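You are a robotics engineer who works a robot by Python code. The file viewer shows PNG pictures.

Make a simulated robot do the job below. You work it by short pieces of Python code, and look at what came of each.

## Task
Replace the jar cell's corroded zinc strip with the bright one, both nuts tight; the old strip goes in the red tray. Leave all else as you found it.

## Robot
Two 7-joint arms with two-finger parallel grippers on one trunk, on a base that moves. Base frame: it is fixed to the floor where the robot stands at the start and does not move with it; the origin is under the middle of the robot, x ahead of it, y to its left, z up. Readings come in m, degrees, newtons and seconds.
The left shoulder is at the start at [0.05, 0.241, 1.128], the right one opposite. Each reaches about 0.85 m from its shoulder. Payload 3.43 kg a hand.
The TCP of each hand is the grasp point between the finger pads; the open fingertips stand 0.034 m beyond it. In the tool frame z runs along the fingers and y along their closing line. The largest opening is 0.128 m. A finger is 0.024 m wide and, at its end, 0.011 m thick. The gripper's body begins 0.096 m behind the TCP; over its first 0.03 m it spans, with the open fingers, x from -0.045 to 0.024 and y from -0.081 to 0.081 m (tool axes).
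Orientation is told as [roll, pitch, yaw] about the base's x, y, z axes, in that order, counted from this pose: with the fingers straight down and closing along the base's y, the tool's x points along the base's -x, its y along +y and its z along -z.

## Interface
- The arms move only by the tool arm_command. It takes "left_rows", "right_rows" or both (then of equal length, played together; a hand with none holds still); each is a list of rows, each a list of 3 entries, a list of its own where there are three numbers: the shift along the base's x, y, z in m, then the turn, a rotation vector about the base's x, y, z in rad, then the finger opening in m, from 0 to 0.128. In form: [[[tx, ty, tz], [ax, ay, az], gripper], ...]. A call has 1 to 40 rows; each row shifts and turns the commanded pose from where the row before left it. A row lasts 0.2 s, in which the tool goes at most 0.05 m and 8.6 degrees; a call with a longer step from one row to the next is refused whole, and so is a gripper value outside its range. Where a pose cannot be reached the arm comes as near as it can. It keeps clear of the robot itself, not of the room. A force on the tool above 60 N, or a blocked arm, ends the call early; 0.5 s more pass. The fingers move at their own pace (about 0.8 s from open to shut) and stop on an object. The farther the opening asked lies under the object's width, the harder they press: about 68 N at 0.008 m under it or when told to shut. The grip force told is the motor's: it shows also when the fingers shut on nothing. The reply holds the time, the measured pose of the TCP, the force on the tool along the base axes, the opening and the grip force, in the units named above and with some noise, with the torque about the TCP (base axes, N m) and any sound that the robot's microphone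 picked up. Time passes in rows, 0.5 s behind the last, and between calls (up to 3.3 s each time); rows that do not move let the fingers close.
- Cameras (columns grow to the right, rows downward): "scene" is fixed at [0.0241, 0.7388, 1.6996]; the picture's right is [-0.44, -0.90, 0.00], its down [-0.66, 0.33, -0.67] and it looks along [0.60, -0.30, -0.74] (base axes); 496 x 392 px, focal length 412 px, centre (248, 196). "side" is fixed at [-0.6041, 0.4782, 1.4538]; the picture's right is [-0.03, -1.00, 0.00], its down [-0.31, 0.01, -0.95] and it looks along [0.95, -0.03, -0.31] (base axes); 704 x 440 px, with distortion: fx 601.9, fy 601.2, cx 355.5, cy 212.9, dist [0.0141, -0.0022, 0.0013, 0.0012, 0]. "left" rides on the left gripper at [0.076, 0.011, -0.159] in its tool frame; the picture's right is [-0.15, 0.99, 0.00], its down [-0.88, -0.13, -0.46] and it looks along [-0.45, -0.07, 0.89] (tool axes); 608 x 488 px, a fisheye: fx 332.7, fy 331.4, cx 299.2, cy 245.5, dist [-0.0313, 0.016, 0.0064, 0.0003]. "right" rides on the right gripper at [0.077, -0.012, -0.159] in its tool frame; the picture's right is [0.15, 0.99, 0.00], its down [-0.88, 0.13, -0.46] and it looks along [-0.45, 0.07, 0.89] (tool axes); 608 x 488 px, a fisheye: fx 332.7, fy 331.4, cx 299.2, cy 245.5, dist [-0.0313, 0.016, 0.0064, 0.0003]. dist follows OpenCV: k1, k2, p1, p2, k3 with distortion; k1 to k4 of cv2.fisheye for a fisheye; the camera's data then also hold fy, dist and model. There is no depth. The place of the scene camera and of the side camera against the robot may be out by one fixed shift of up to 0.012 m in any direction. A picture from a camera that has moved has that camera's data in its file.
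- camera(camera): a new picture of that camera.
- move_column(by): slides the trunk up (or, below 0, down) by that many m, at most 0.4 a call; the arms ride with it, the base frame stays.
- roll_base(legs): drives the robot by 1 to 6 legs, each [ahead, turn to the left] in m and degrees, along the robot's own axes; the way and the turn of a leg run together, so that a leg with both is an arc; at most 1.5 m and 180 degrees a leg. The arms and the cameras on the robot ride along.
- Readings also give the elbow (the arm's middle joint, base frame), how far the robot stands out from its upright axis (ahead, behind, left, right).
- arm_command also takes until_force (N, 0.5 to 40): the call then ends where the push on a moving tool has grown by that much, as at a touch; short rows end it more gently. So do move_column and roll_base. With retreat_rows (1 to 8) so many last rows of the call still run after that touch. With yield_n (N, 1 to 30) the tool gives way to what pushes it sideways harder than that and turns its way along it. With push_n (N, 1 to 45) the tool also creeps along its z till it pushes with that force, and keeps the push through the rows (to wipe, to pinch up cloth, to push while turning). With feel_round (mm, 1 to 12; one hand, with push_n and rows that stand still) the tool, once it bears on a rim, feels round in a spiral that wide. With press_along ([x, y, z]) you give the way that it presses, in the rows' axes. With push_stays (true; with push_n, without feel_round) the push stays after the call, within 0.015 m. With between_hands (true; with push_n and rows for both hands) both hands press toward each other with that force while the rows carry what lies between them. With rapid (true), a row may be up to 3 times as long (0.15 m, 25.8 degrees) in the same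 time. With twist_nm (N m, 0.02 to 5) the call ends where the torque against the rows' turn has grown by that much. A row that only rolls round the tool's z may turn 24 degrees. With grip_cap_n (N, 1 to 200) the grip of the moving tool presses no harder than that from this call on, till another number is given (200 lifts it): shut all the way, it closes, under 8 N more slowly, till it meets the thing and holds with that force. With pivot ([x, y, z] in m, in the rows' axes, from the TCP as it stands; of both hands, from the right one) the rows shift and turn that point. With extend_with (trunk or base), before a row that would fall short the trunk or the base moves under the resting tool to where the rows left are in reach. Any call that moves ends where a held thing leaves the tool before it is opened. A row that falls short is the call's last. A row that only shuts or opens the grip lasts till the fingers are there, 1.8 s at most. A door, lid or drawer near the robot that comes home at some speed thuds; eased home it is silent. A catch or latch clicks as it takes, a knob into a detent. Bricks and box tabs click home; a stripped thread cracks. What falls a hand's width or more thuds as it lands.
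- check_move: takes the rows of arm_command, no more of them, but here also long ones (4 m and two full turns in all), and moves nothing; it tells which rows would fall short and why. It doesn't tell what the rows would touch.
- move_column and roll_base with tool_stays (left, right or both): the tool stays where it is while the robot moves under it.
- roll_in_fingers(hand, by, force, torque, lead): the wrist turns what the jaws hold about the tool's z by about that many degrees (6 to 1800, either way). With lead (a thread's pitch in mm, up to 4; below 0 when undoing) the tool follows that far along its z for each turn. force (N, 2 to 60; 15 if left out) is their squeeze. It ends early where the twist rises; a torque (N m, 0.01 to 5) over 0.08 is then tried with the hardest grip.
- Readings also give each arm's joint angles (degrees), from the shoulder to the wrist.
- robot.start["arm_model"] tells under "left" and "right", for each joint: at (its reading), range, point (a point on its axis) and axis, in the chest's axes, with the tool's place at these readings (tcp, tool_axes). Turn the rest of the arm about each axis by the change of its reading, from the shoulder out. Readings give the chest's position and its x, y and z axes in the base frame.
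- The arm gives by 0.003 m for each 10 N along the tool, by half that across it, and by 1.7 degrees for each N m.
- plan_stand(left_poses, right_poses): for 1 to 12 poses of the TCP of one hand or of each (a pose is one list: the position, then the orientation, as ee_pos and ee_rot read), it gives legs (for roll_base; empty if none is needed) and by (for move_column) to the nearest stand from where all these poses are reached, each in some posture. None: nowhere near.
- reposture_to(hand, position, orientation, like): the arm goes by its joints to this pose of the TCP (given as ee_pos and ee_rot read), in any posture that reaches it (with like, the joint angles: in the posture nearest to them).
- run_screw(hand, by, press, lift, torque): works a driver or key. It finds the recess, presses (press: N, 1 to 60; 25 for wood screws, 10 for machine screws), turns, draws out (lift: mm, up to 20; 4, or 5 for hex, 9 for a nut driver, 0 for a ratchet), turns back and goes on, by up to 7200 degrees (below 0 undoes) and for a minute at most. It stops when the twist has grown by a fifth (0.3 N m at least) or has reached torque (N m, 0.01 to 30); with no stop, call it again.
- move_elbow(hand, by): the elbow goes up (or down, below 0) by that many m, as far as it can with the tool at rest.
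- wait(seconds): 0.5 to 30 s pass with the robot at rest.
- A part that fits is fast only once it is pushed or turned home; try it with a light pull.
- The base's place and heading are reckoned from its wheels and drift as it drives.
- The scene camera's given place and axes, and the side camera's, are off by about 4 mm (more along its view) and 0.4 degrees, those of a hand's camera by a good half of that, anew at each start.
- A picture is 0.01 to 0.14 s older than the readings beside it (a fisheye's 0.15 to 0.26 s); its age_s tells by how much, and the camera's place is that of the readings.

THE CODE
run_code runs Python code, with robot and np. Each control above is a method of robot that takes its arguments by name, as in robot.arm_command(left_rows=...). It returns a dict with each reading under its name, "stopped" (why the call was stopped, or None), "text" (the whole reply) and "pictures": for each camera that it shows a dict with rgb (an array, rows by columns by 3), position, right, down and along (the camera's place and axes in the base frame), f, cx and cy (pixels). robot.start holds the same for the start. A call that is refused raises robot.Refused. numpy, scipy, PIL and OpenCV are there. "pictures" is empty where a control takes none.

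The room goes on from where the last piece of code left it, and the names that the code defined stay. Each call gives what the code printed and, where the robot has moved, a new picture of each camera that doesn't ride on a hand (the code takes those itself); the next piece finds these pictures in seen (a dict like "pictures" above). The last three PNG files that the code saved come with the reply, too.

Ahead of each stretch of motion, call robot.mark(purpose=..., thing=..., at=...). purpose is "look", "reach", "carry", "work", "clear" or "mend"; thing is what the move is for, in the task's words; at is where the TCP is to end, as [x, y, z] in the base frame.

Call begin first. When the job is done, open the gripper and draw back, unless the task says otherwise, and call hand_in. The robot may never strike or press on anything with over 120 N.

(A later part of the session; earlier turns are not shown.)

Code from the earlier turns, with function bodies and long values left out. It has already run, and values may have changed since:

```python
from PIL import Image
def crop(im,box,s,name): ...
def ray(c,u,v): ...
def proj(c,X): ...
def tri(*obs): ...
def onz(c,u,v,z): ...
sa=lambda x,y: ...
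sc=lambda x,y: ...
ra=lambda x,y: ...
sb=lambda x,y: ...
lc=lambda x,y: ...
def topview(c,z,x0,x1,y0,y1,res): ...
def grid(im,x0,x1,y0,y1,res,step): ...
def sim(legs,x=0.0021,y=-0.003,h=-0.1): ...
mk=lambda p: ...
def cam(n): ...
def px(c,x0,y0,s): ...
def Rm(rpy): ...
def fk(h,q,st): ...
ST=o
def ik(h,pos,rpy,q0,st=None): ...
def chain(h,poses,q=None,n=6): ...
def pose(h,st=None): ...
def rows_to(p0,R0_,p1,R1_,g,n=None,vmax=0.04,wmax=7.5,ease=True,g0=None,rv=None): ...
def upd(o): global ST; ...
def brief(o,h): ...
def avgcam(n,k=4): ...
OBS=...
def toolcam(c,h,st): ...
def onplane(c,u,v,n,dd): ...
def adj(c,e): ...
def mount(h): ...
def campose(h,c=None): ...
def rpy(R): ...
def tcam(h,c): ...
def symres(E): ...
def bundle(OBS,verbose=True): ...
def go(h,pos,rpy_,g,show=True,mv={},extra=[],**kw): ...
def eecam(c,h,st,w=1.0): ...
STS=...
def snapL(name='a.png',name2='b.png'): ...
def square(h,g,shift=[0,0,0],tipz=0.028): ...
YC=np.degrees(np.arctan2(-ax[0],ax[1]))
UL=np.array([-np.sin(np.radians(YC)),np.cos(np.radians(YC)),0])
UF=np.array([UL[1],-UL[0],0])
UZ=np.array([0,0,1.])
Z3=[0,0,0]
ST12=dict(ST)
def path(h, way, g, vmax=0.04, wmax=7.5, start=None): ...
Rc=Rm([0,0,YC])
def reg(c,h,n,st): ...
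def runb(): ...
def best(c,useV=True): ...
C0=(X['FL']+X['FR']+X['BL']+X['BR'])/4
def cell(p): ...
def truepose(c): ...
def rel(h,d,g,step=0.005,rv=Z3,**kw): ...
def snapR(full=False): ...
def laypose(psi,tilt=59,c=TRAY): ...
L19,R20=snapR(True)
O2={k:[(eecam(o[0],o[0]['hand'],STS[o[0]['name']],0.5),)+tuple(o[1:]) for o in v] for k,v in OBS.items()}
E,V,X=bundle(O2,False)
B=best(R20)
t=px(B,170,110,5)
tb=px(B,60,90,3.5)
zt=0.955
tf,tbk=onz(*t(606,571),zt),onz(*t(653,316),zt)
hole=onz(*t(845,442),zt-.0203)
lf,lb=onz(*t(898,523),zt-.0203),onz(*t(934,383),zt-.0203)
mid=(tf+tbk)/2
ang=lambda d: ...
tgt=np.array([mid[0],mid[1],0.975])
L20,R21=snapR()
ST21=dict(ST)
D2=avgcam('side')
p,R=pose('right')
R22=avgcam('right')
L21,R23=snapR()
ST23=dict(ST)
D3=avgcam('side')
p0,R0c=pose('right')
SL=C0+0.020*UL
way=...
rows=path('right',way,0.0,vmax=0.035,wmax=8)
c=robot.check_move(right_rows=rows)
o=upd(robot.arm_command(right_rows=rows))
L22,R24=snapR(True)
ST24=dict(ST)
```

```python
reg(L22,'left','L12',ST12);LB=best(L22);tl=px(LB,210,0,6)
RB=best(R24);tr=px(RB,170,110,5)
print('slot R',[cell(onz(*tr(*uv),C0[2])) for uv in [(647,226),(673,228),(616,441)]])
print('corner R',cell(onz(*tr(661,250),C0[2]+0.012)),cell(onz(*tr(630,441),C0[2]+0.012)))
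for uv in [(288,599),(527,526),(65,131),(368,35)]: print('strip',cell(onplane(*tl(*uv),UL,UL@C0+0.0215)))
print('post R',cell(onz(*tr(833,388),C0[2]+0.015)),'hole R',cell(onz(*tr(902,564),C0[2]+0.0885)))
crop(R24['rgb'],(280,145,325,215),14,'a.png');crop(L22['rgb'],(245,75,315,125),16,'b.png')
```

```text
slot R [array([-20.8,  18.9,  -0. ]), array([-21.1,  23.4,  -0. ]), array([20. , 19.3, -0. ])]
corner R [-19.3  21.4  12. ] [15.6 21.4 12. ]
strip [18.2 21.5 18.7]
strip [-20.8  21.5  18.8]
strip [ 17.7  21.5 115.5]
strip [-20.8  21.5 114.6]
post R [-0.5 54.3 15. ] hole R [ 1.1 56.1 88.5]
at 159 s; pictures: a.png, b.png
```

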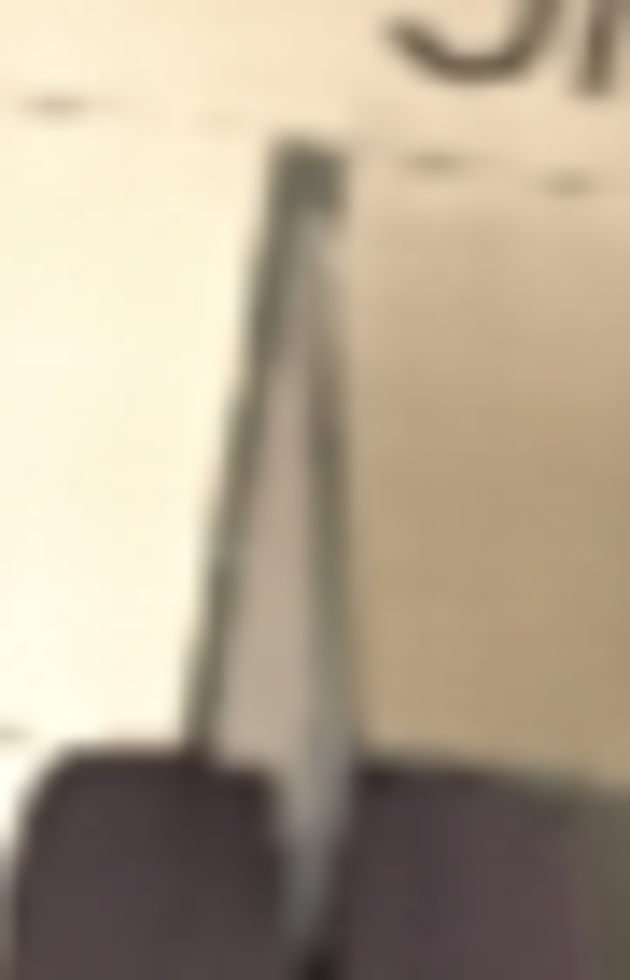

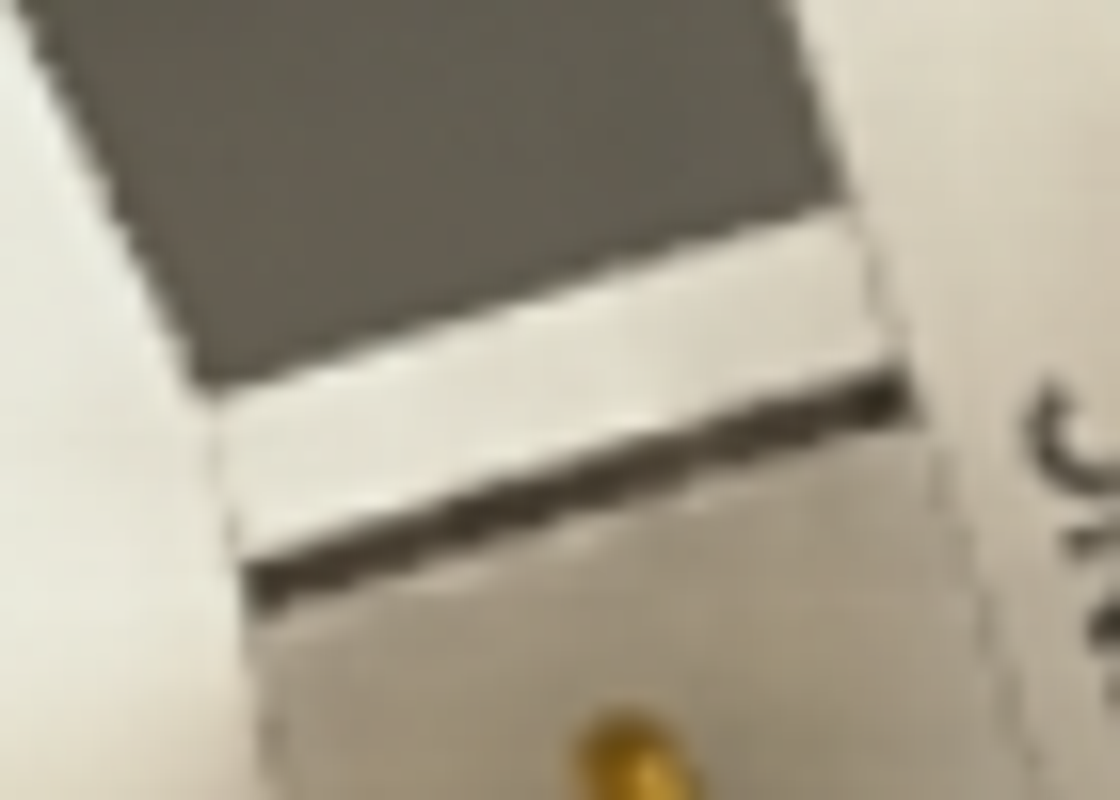

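```python
o=rel('right',0.0011*UF-0.0004*UL-0.0145*UZ,0.0,step=0.004,until_force=2.5)
L23,R25=snapR();ST25=dict(ST);reg(R25,'right','R25',ST25)
crop(R25['rgb'],(280,145,325,215),14,'a.png');crop(L23['rgb'],(245,75,315,125),16,'b.png')
```

```text
right t 160.7 stop: None pos [0.6655, 0.8093, 1.0725] rot [0.1, -0.1, 23.9] F [-0.3, 0.1, -1.7] T [-0.03, -0.02, 0.03] w 0.0008 gf 62.1 q [103.1, 6.3, -95.5, 61.7, -76.6, 92.6, -127.1]
   > right joints allow a turn about the tool's z of: [310.0, -40.0]
tcp in cell [ -1.1  21.8 115. ] [  0.3  21.5 115.2]
at 161 s; pictures: scene, side, a.png, b.png
```

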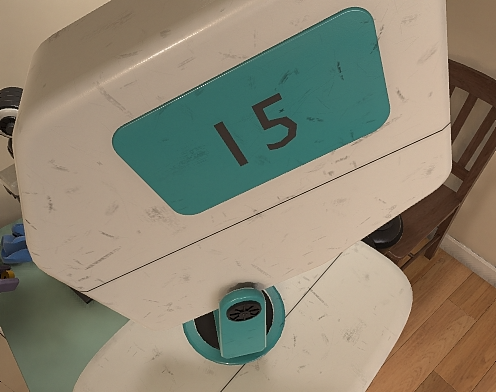

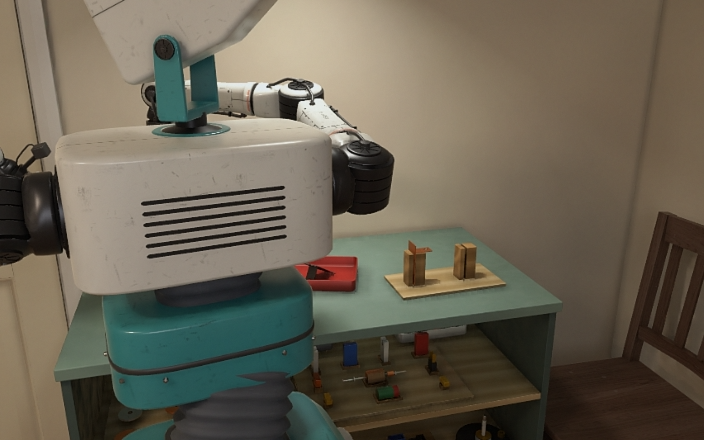

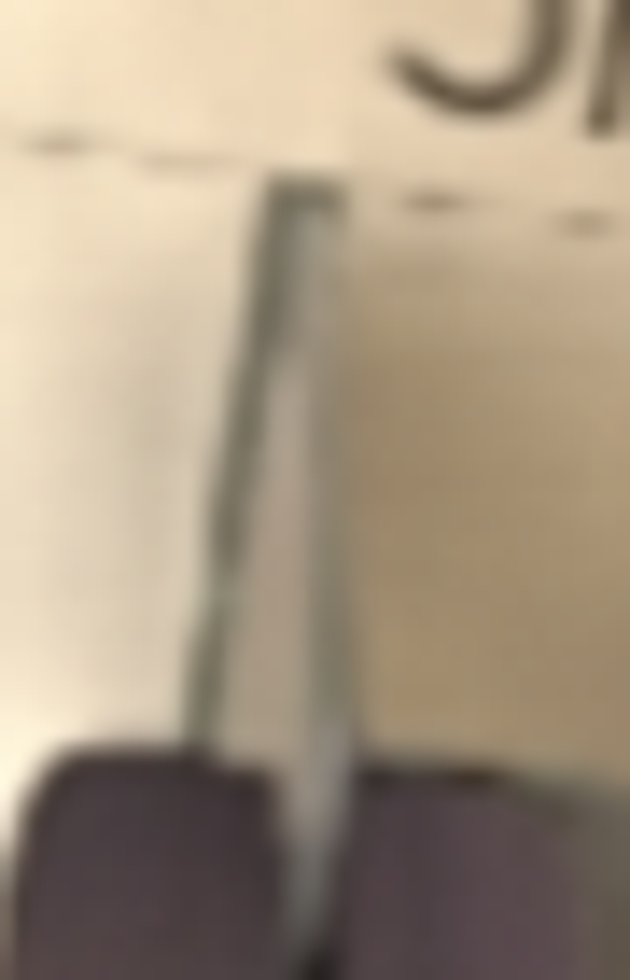

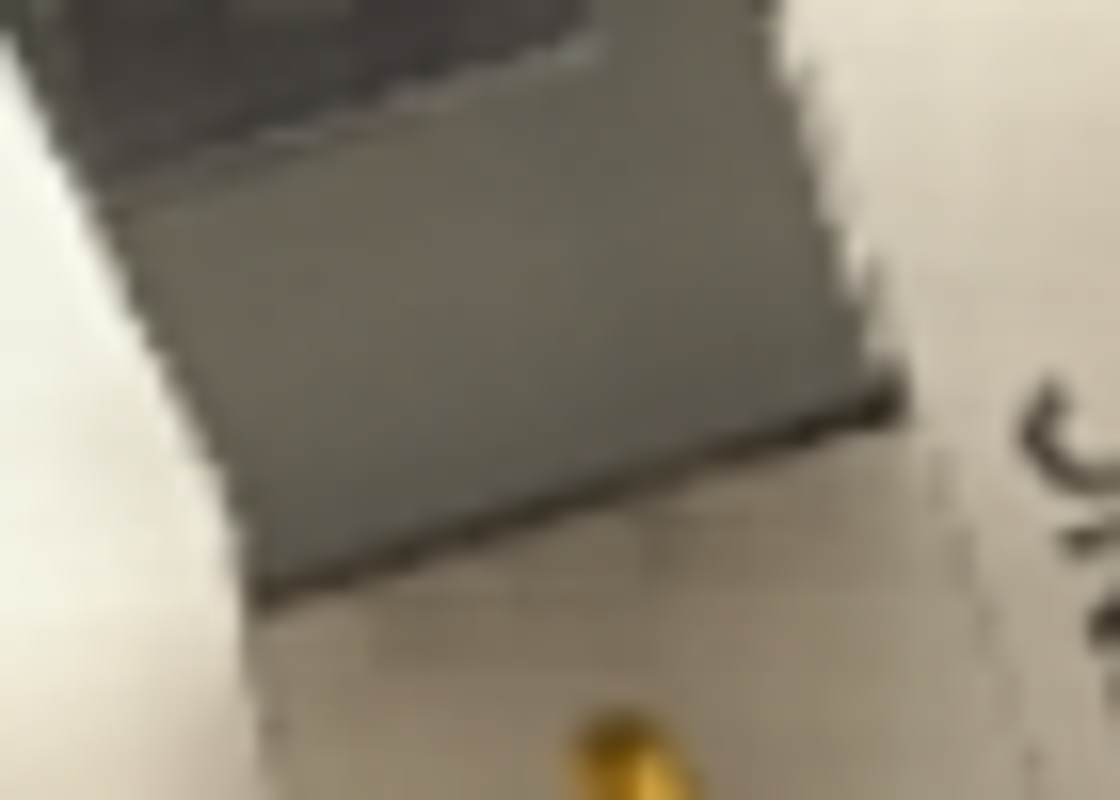

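```python
tl=px(LB,245,75,16);RB=best(R25);tr=px(RB,280,145,14)
print('slot L',[cell(onz(*tl(*uv),C0[2])) for uv in [(243,568),(252,622),(905,362),(918,420)]])
for y in (0.021,0.022): print('strip L',[cell(onplane(*tl(*uv),UL,UL@C0+y)) for uv in [(255,590),(878,390)]])
print('slot R',[cell(onz(*tr(*uv),C0[2])) for uv in [(268,172),(348,180),(182,735)]])
print('corner R',[cell(onz(*tr(*uv),C0[2]+0.004)) for uv in [(312,208),(218,735)]])
```

```text
slot L [array([21.3, 18.6, -0. ]), array([21.4, 23.3, -0. ]), array([-21.5,  18. ,  -0. ]), array([-21.2,  23.2,  -0. ])]
strip L [array([20.8, 20.9,  0.4]), array([-19.4,  21. ,   1.4])]
strip L [array([20.6, 22. ,  1.4]), array([-19.4,  22. ,   2.4])]
slot R [array([-22.4,  18.8,  -0. ]), array([-22.6,  23.6,  -0. ]), array([13.9, 19. , -0. ])]
corner R [array([-21.4,  21.6,   4. ]), array([12.3, 21.1,  4. ])]
at 161 s; pictures: none, as the robot has not moved
```

```python
rows=[[(-0.0002*UL-0.002*UZ).tolist(),Z3,0.0]]*2+[[(-0.003*UZ-0.0002*UF).tolist(),Z3,0.0]]*2+[[(-0.005*UZ-0.00005*UL).tolist(),Z3,0.0]]*9
o=upd(robot.arm_command(right_rows=rows,until_force=3));brief(o,'right')
L24,R26=snapR();ST26=dict(ST);reg(R26,'right','R26',ST26)
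```

```text
right t 163.7 stop: None pos [0.6662, 0.8078, 1.0179] rot [0.1, 0.0, 23.9] F [0.2, -0.5, -0.7] T [-0.02, 0.0, 0.0] w 0.0008 gf 61.8 q [98.2, 7.3, -97.7, 64.4, -79.8, 87.4, -125.9]
   > right joints allow a turn about the tool's z of: [310.0, -40.0]
tcp in cell [-0.2 20.2 59.6] [ 0.3 19.9 60.6]
at 164 s; pictures: scene, side, a.png, b.png
```

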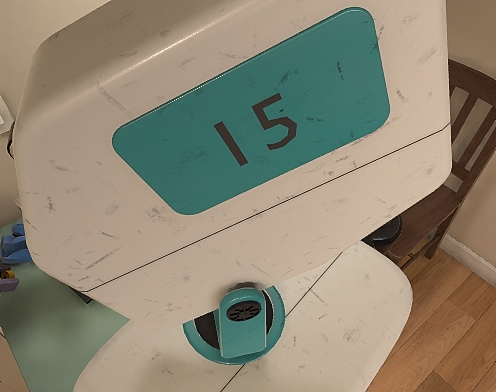

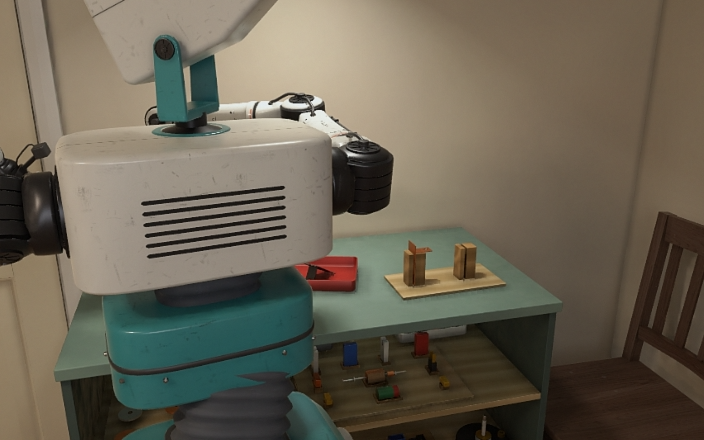

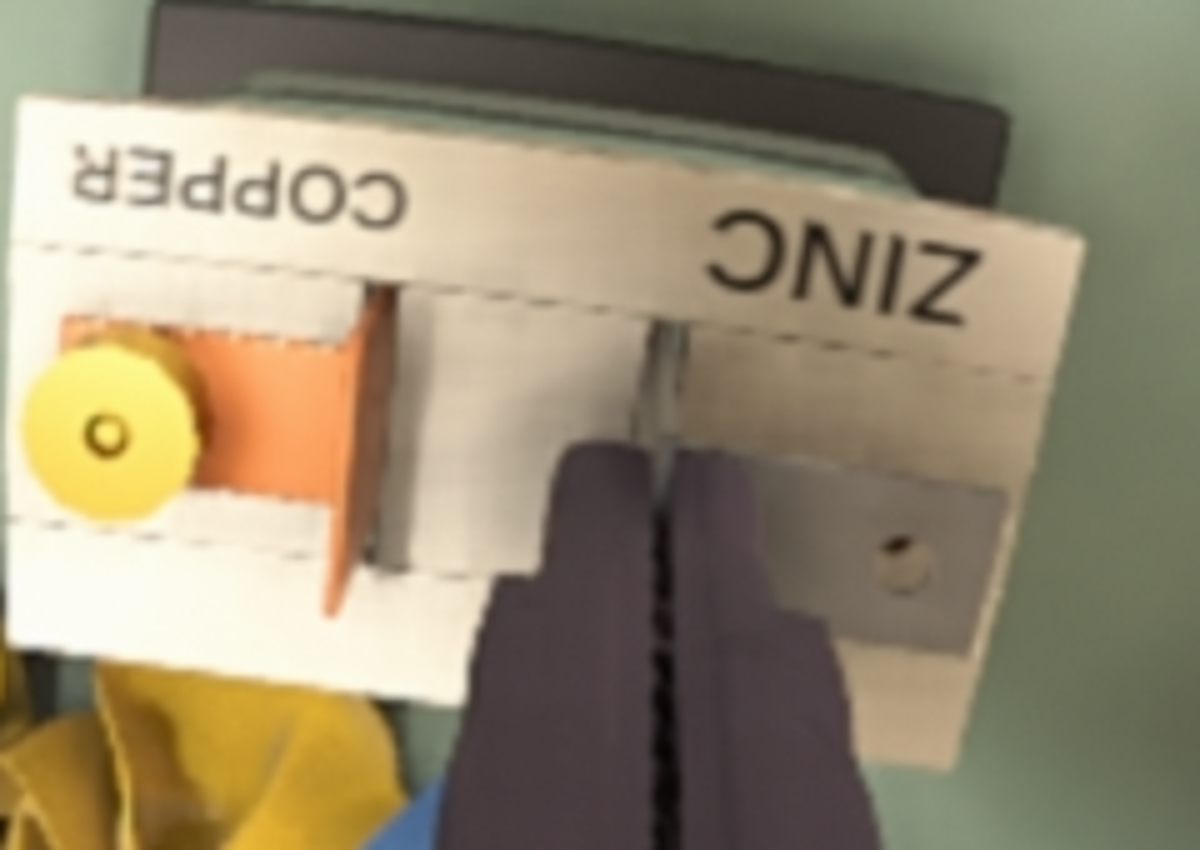

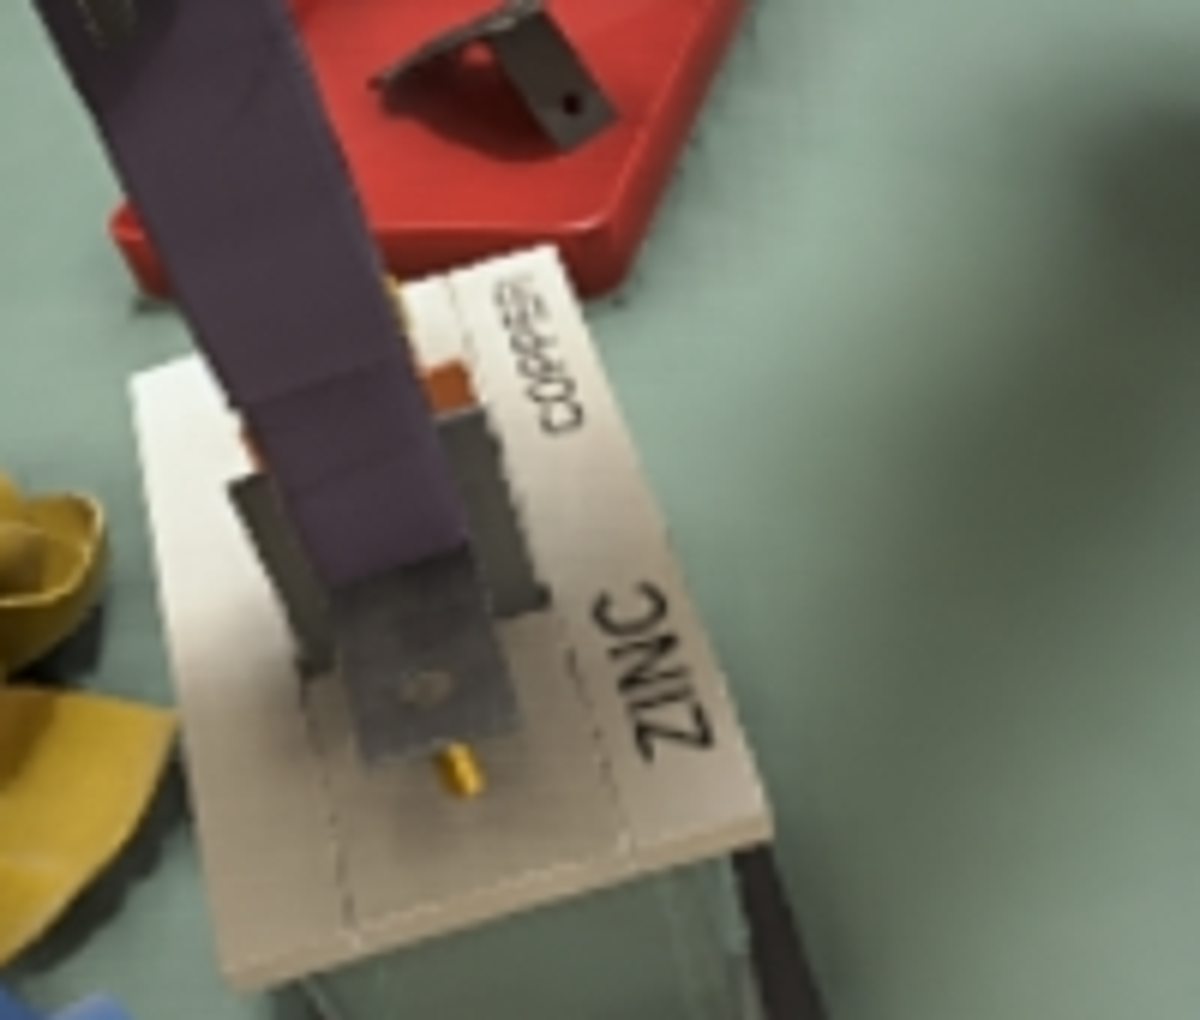

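```python
tl=px(LB,210,0,6);RB=best(R26);tr=px(RB,170,110,5)
h,e=tri(tl(426,689),tr(902,564));print('hole',cell(h),e,'post',cell(X['nutZ']))
assert np.linalg.norm((cell(h)-cell(X['nutZ']))[:2])<1.3
dz=cell(h)[2]/1000+0.002
o=rel('right',-dz*UZ,0.0,step=0.002,until_force=3)
L25,R27=snapR();ST27=dict(ST);reg(R27,'right','R27',ST27)
```

```text
hole [-0.1 53.7 23.6] [0.0003, 0.0003] post [-0.1 53.9 15.2]
right t 166.7 stop: stopped in row 12 (right hand): the force on the tool changed by as much as was asked; the commanded pose now lies on the row's line, as far along as the tool got pos [0.6658, 0.8076, 0.9958] rot [0.1, 0.0, 23.9] F [0.4, -0.4, 0.5] T [-0.01, 0.06, -0.02] w 0.0008 gf 62.4 q [96.2, 7.2, -98.6, 64.5, -81.0, 85.5, -125.8]
   > right joints allow a turn about the tool's z of: [300.0, -40.0]
   > stopped in row 12 (right hand): the force on the tool changed by as much as was asked; the commanded pose now lies on the row's line, as far along as the tool got
tcp in cell [-0.4 20.6 38.6] [-0.1 19.9 38.5]
at 167 s; pictures: scene, side, a.png, b.png
```

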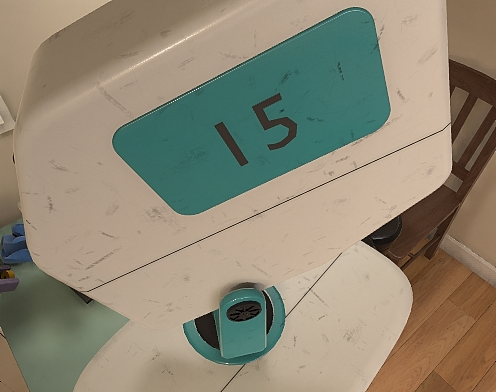

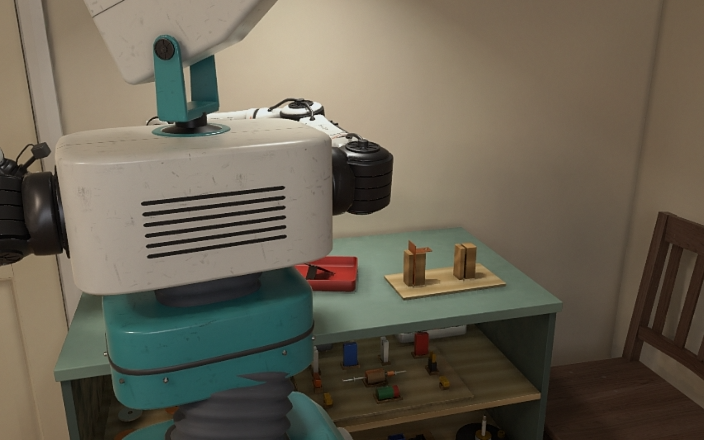

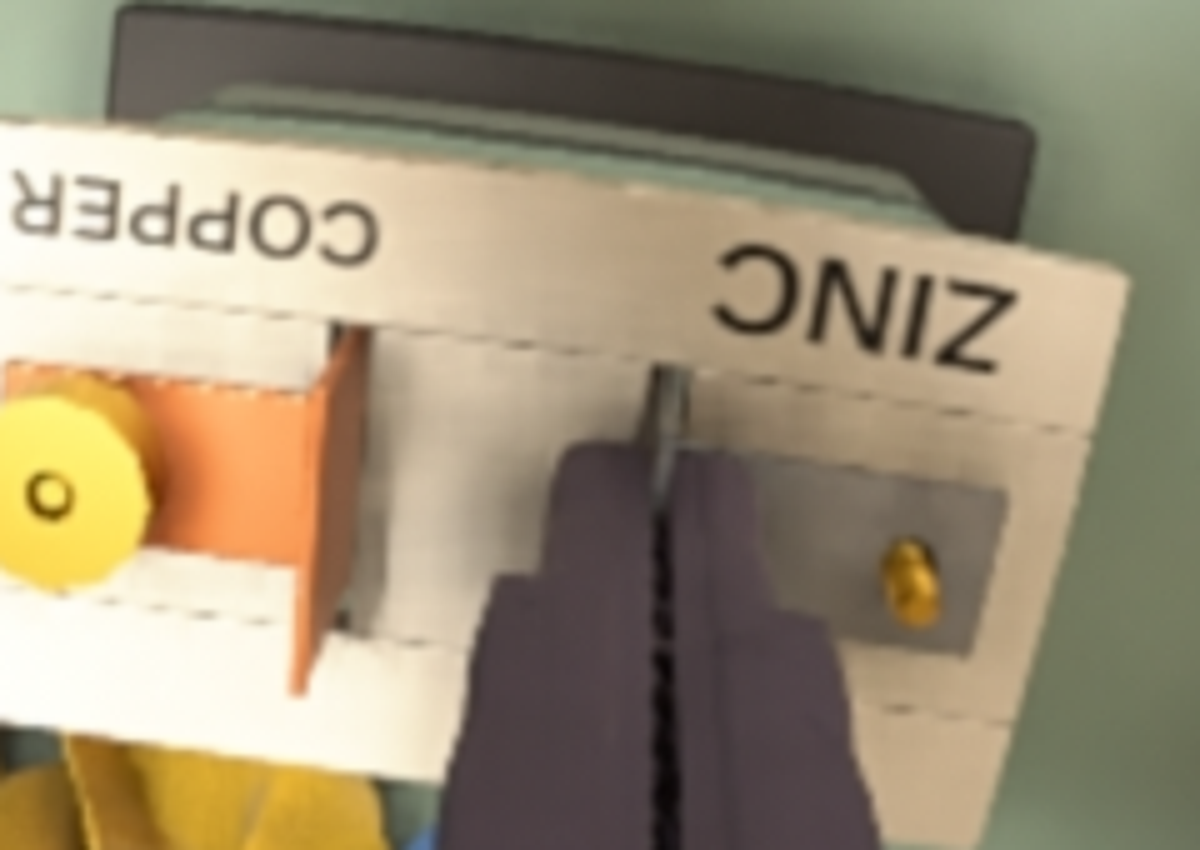

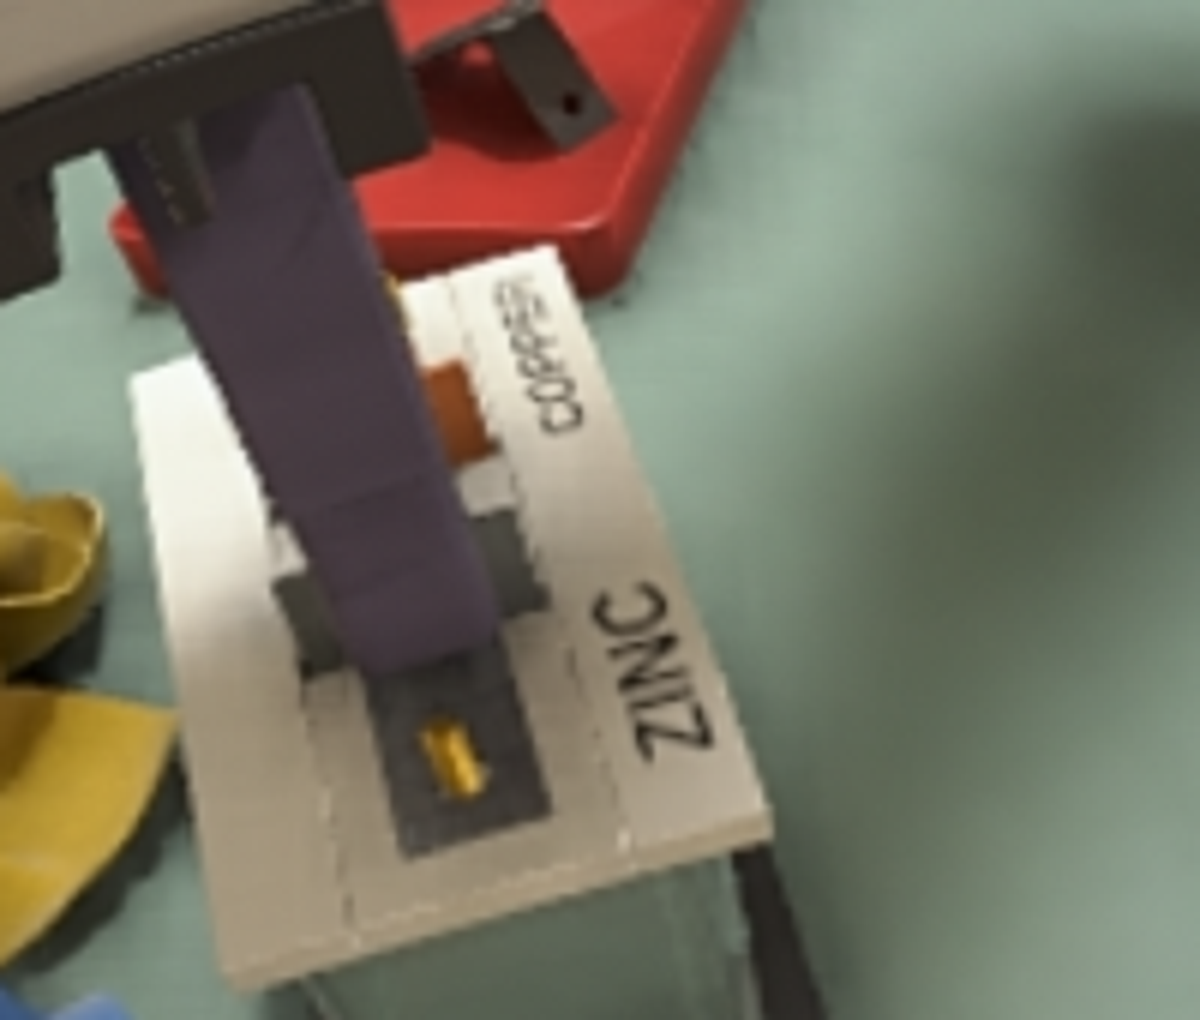

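```python
p0,R0c=truepose(R27)
NC=X['nutC'].copy()
robot.mark(purpose='clear',thing='bright zinc strip',at=(p0+0.03*UZ).round(4).tolist())
o=upd(robot.arm_command(right_rows=[[Z3,Z3,0.016]]+[[(k*UZ).tolist(),Z3,0.016] for k in (0.006,0.011,0.011)]));brief(o,'right')
assert o['stopped'] is None
robot.mark(purpose='reach',thing='copper nut',at=[float(NC[0]),float(NC[1]),0.9975])
Rn=Rm([0,0,-21])
rows=path('right',[(np.array([NC[0],NC[1],1.034])+0.035*UL,Rm([0,0,0])),([NC[0],NC[1],1.022],Rn)],0.035,start=(p0+0.028*UZ,R0c))
o=upd(robot.arm_command(right_rows=rows));brief(o,'right')
L26,R28=snapR();ST28=dict(ST);reg(R28,'right','R28',ST28)
```

```text
right t 168.4 stop: None pos [0.6667, 0.8075, 1.0242] rot [0.1, 0.0, 23.9] F [0.9, -1.1, -0.8] T [-0.01, 0.04, 0.0] w 0.016 gf 0.2 q [98.6, 7.2, -97.1, 64.1, -79.6, 88.2, -126.1]
   > right joints allow a turn about the tool's z of: [310.0, -40.0]
right t 170.1 stop: None pos [0.6968, 0.7401, 1.0226] rot [-0.2, 0.1, -21.3] F [-0.2, 0.6, -0.8] T [0.04, 0.03, 0.03] w 0.0349 gf 0.0 q [99.9, 18.5, -99.3, 72.0, -79.0, 87.4, -84.6]
   > right joints allow a turn about the tool's z of: [260.0, -80.0]
tcp in cell [  0.6 -54.4  65.2] [  1.1 -54.4  65.3]
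at 170 s; pictures: scene, side, a.png, b.png
```

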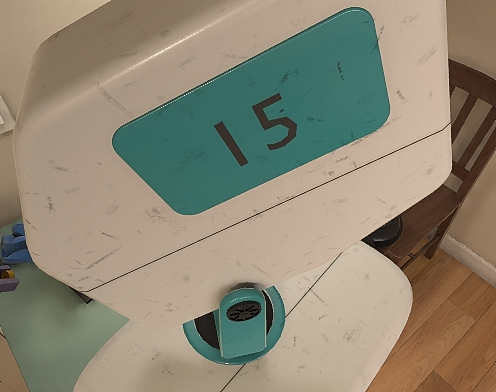

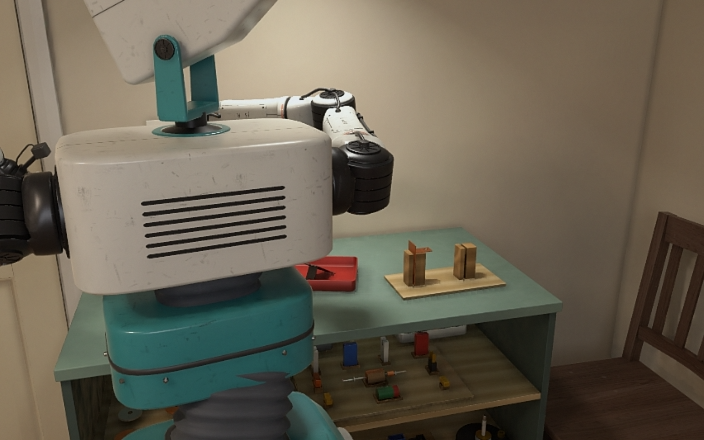

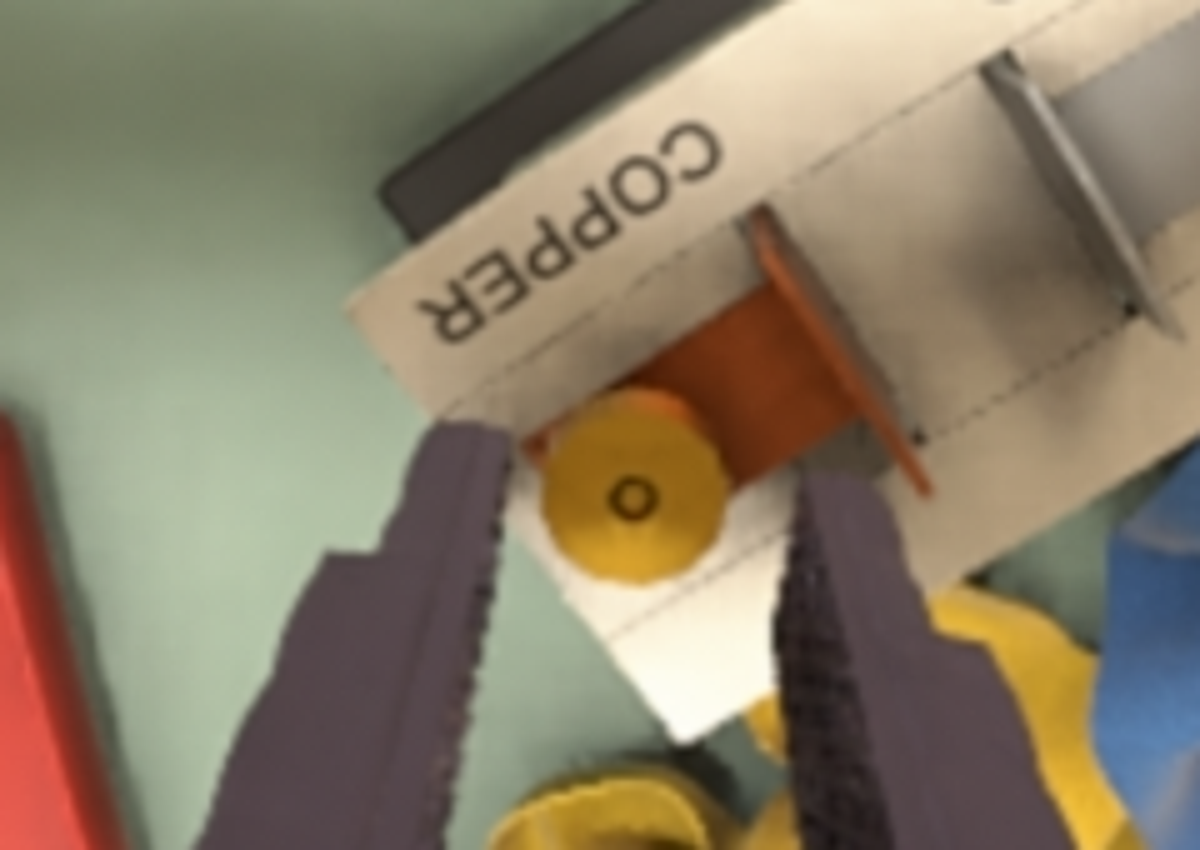

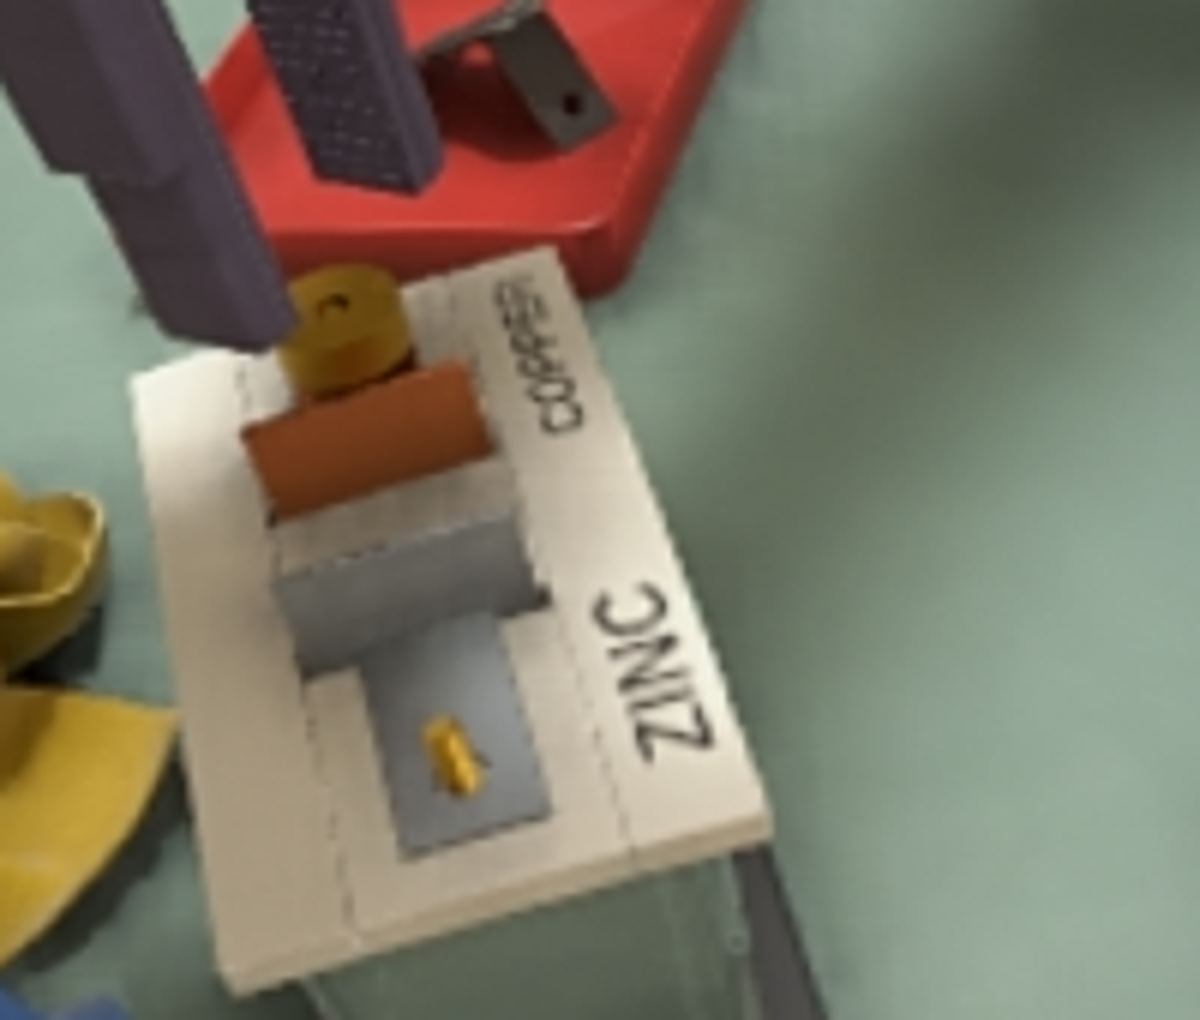

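```python
RB=best(R28);tr=px(RB,170,110,5)
n=onz(*tr(633,499),NC[2]);p,R=truepose(R28);print(cell(n),cell(p))
B=(n[0]-0.02,n[0]+0.02,n[1]-0.02,n[1]+0.02,0.00006)
Image.fromarray(topview(RB,NC[2],*B)).save('c.png')
d=n-p;d[2]=0.9970-p[2];print(d)
assert np.linalg.norm(d[:2])<0.003
o=rel('right',d,0.035,step=0.005,until_force=3);assert o['stopped'] is None
R29a=avgcam('right')
o=upd(robot.arm_command(right_rows=[[Z3,Z3,0.0]]*3,grip_cap_n=35));brief(o,'right')
L27,R29=snapR();ST29=dict(ST);reg(R29,'right','R29',ST29)
```

```text
[  0.3 -56.3  16. ] [  0.6 -54.4  65.2]
[ 0.00048424 -0.00188426 -0.0255172 ]
right t 171.8 stop: None pos [0.6967, 0.7382, 0.9973] rot [-0.2, 0.0, -21.1] F [0.6, 0.4, 0.3] T [0.03, 0.0, 0.0] w 0.0349 gf 0.1 q [97.6, 18.9, -100.3, 72.7, -80.7, 84.9, -84.5]
   > right joints allow a turn about the tool's z of: [260.0, -80.0]
right t 173.1 stop: None pos [0.6965, 0.7398, 0.9967] rot [-0.1, 0.0, -21.1] F [1.4, 2.9, 1.2] T [-0.15, -0.02, 0.01] w 0.0244 gf 32.9 q [97.6, 18.8, -100.3, 72.7, -80.8, 84.8, -84.4]
   > right joints allow a turn about the tool's z of: [260.0, -80.0]
tcp in cell [  0.9 -53.9  38.8] [  0.7 -54.6  39.4]
at 173 s; pictures: scene, side, c.png, a.png, b.png
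```

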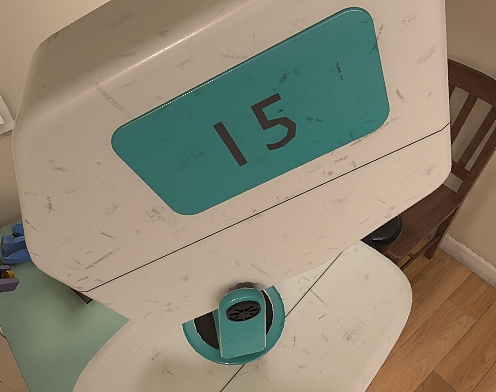

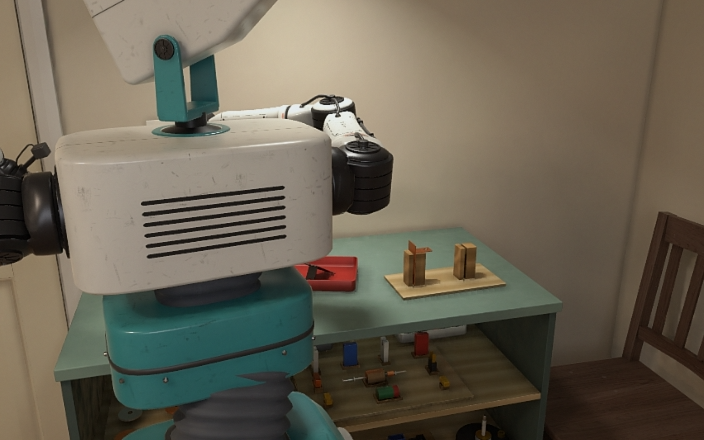

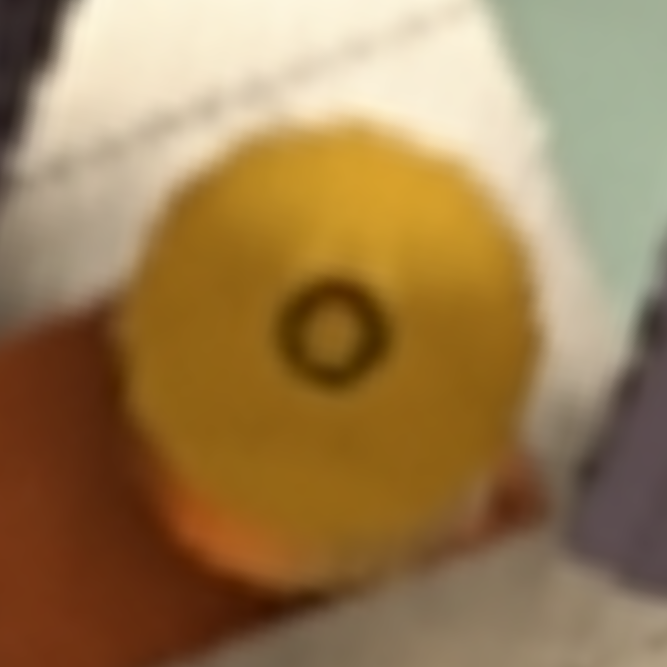

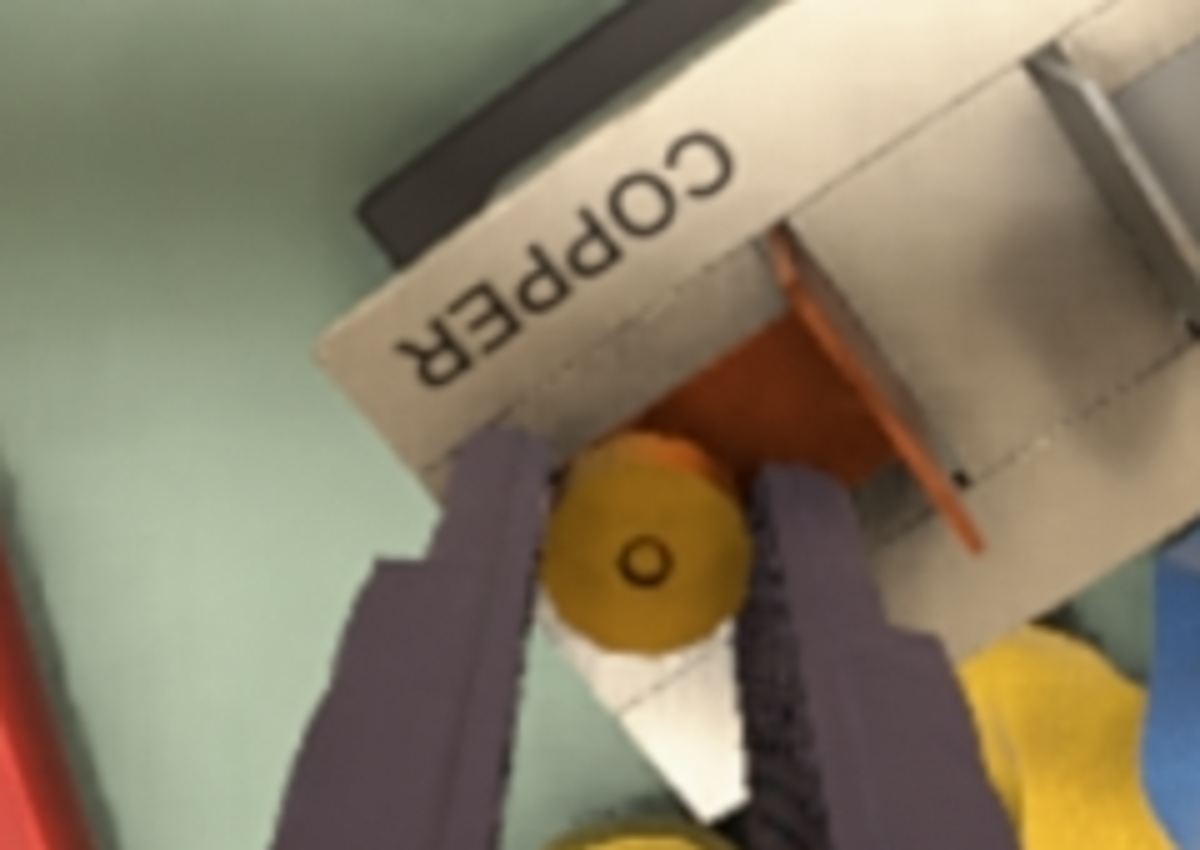

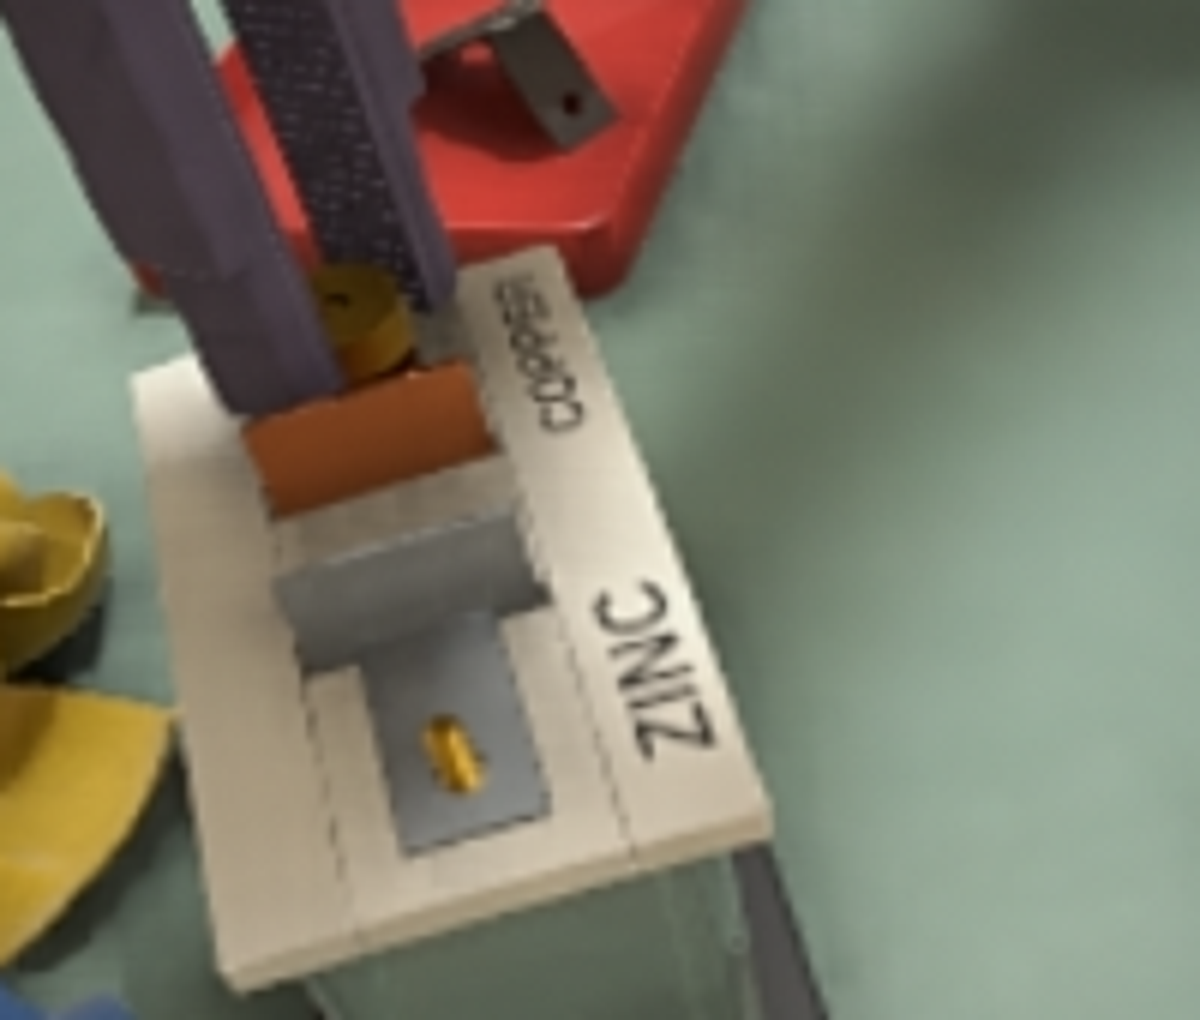

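```python
robot.mark(purpose='work',thing='copper nut',at=[0.6967,0.7398,0.9967])
rows=[[[0.0003,0.0008,0],[0,0,np.radians(-1.5)],0.0]]+[[Z3,[0,0,np.radians(-2)],0.0]]*15
o=upd(robot.arm_command(right_rows=rows,twist_nm=0.12));brief(o,'right')
o=upd(robot.wait(seconds=0.5));brief(o,'right')
L28,R30=snapR();ST30=dict(ST);reg(R30,'right','R30',ST30)
```

```text
right t 174.2 stop: stopped in row 3 (right hand): the torque grew by the amount asked; the commanded pose is now the measured one pos [0.6964, 0.7398, 0.9967] rot [0.0, -0.2, -24.5] F [-0.3, -0.9, 1.1] T [0.0, -0.01, -0.06] w 0.0244 gf 32.8 q [97.6, 18.7, -100.4, 72.6, -80.8, 84.8, -81.1]
   > right joints allow a turn about the tool's z of: [270.0, -90.0]
   > stopped in row 3 (right hand): the torque grew by the amount asked; the commanded pose is now the measured one
right t 174.7 stop: None pos [0.6964, 0.7398, 0.9967] rot [0.0, -0.2, -24.4] F [-1.0, 0.2, 1.0] T [0.03, -0.01, -0.04] w 0.0244 gf 32.7 q [97.6, 18.7, -100.3, 72.6, -80.8, 84.8, -81.2]
tcp in cell [  0.6 -54.2  38.7] [  0.6 -54.5  39.4]
at 175 s; pictures: scene, side, a.png, b.png
```

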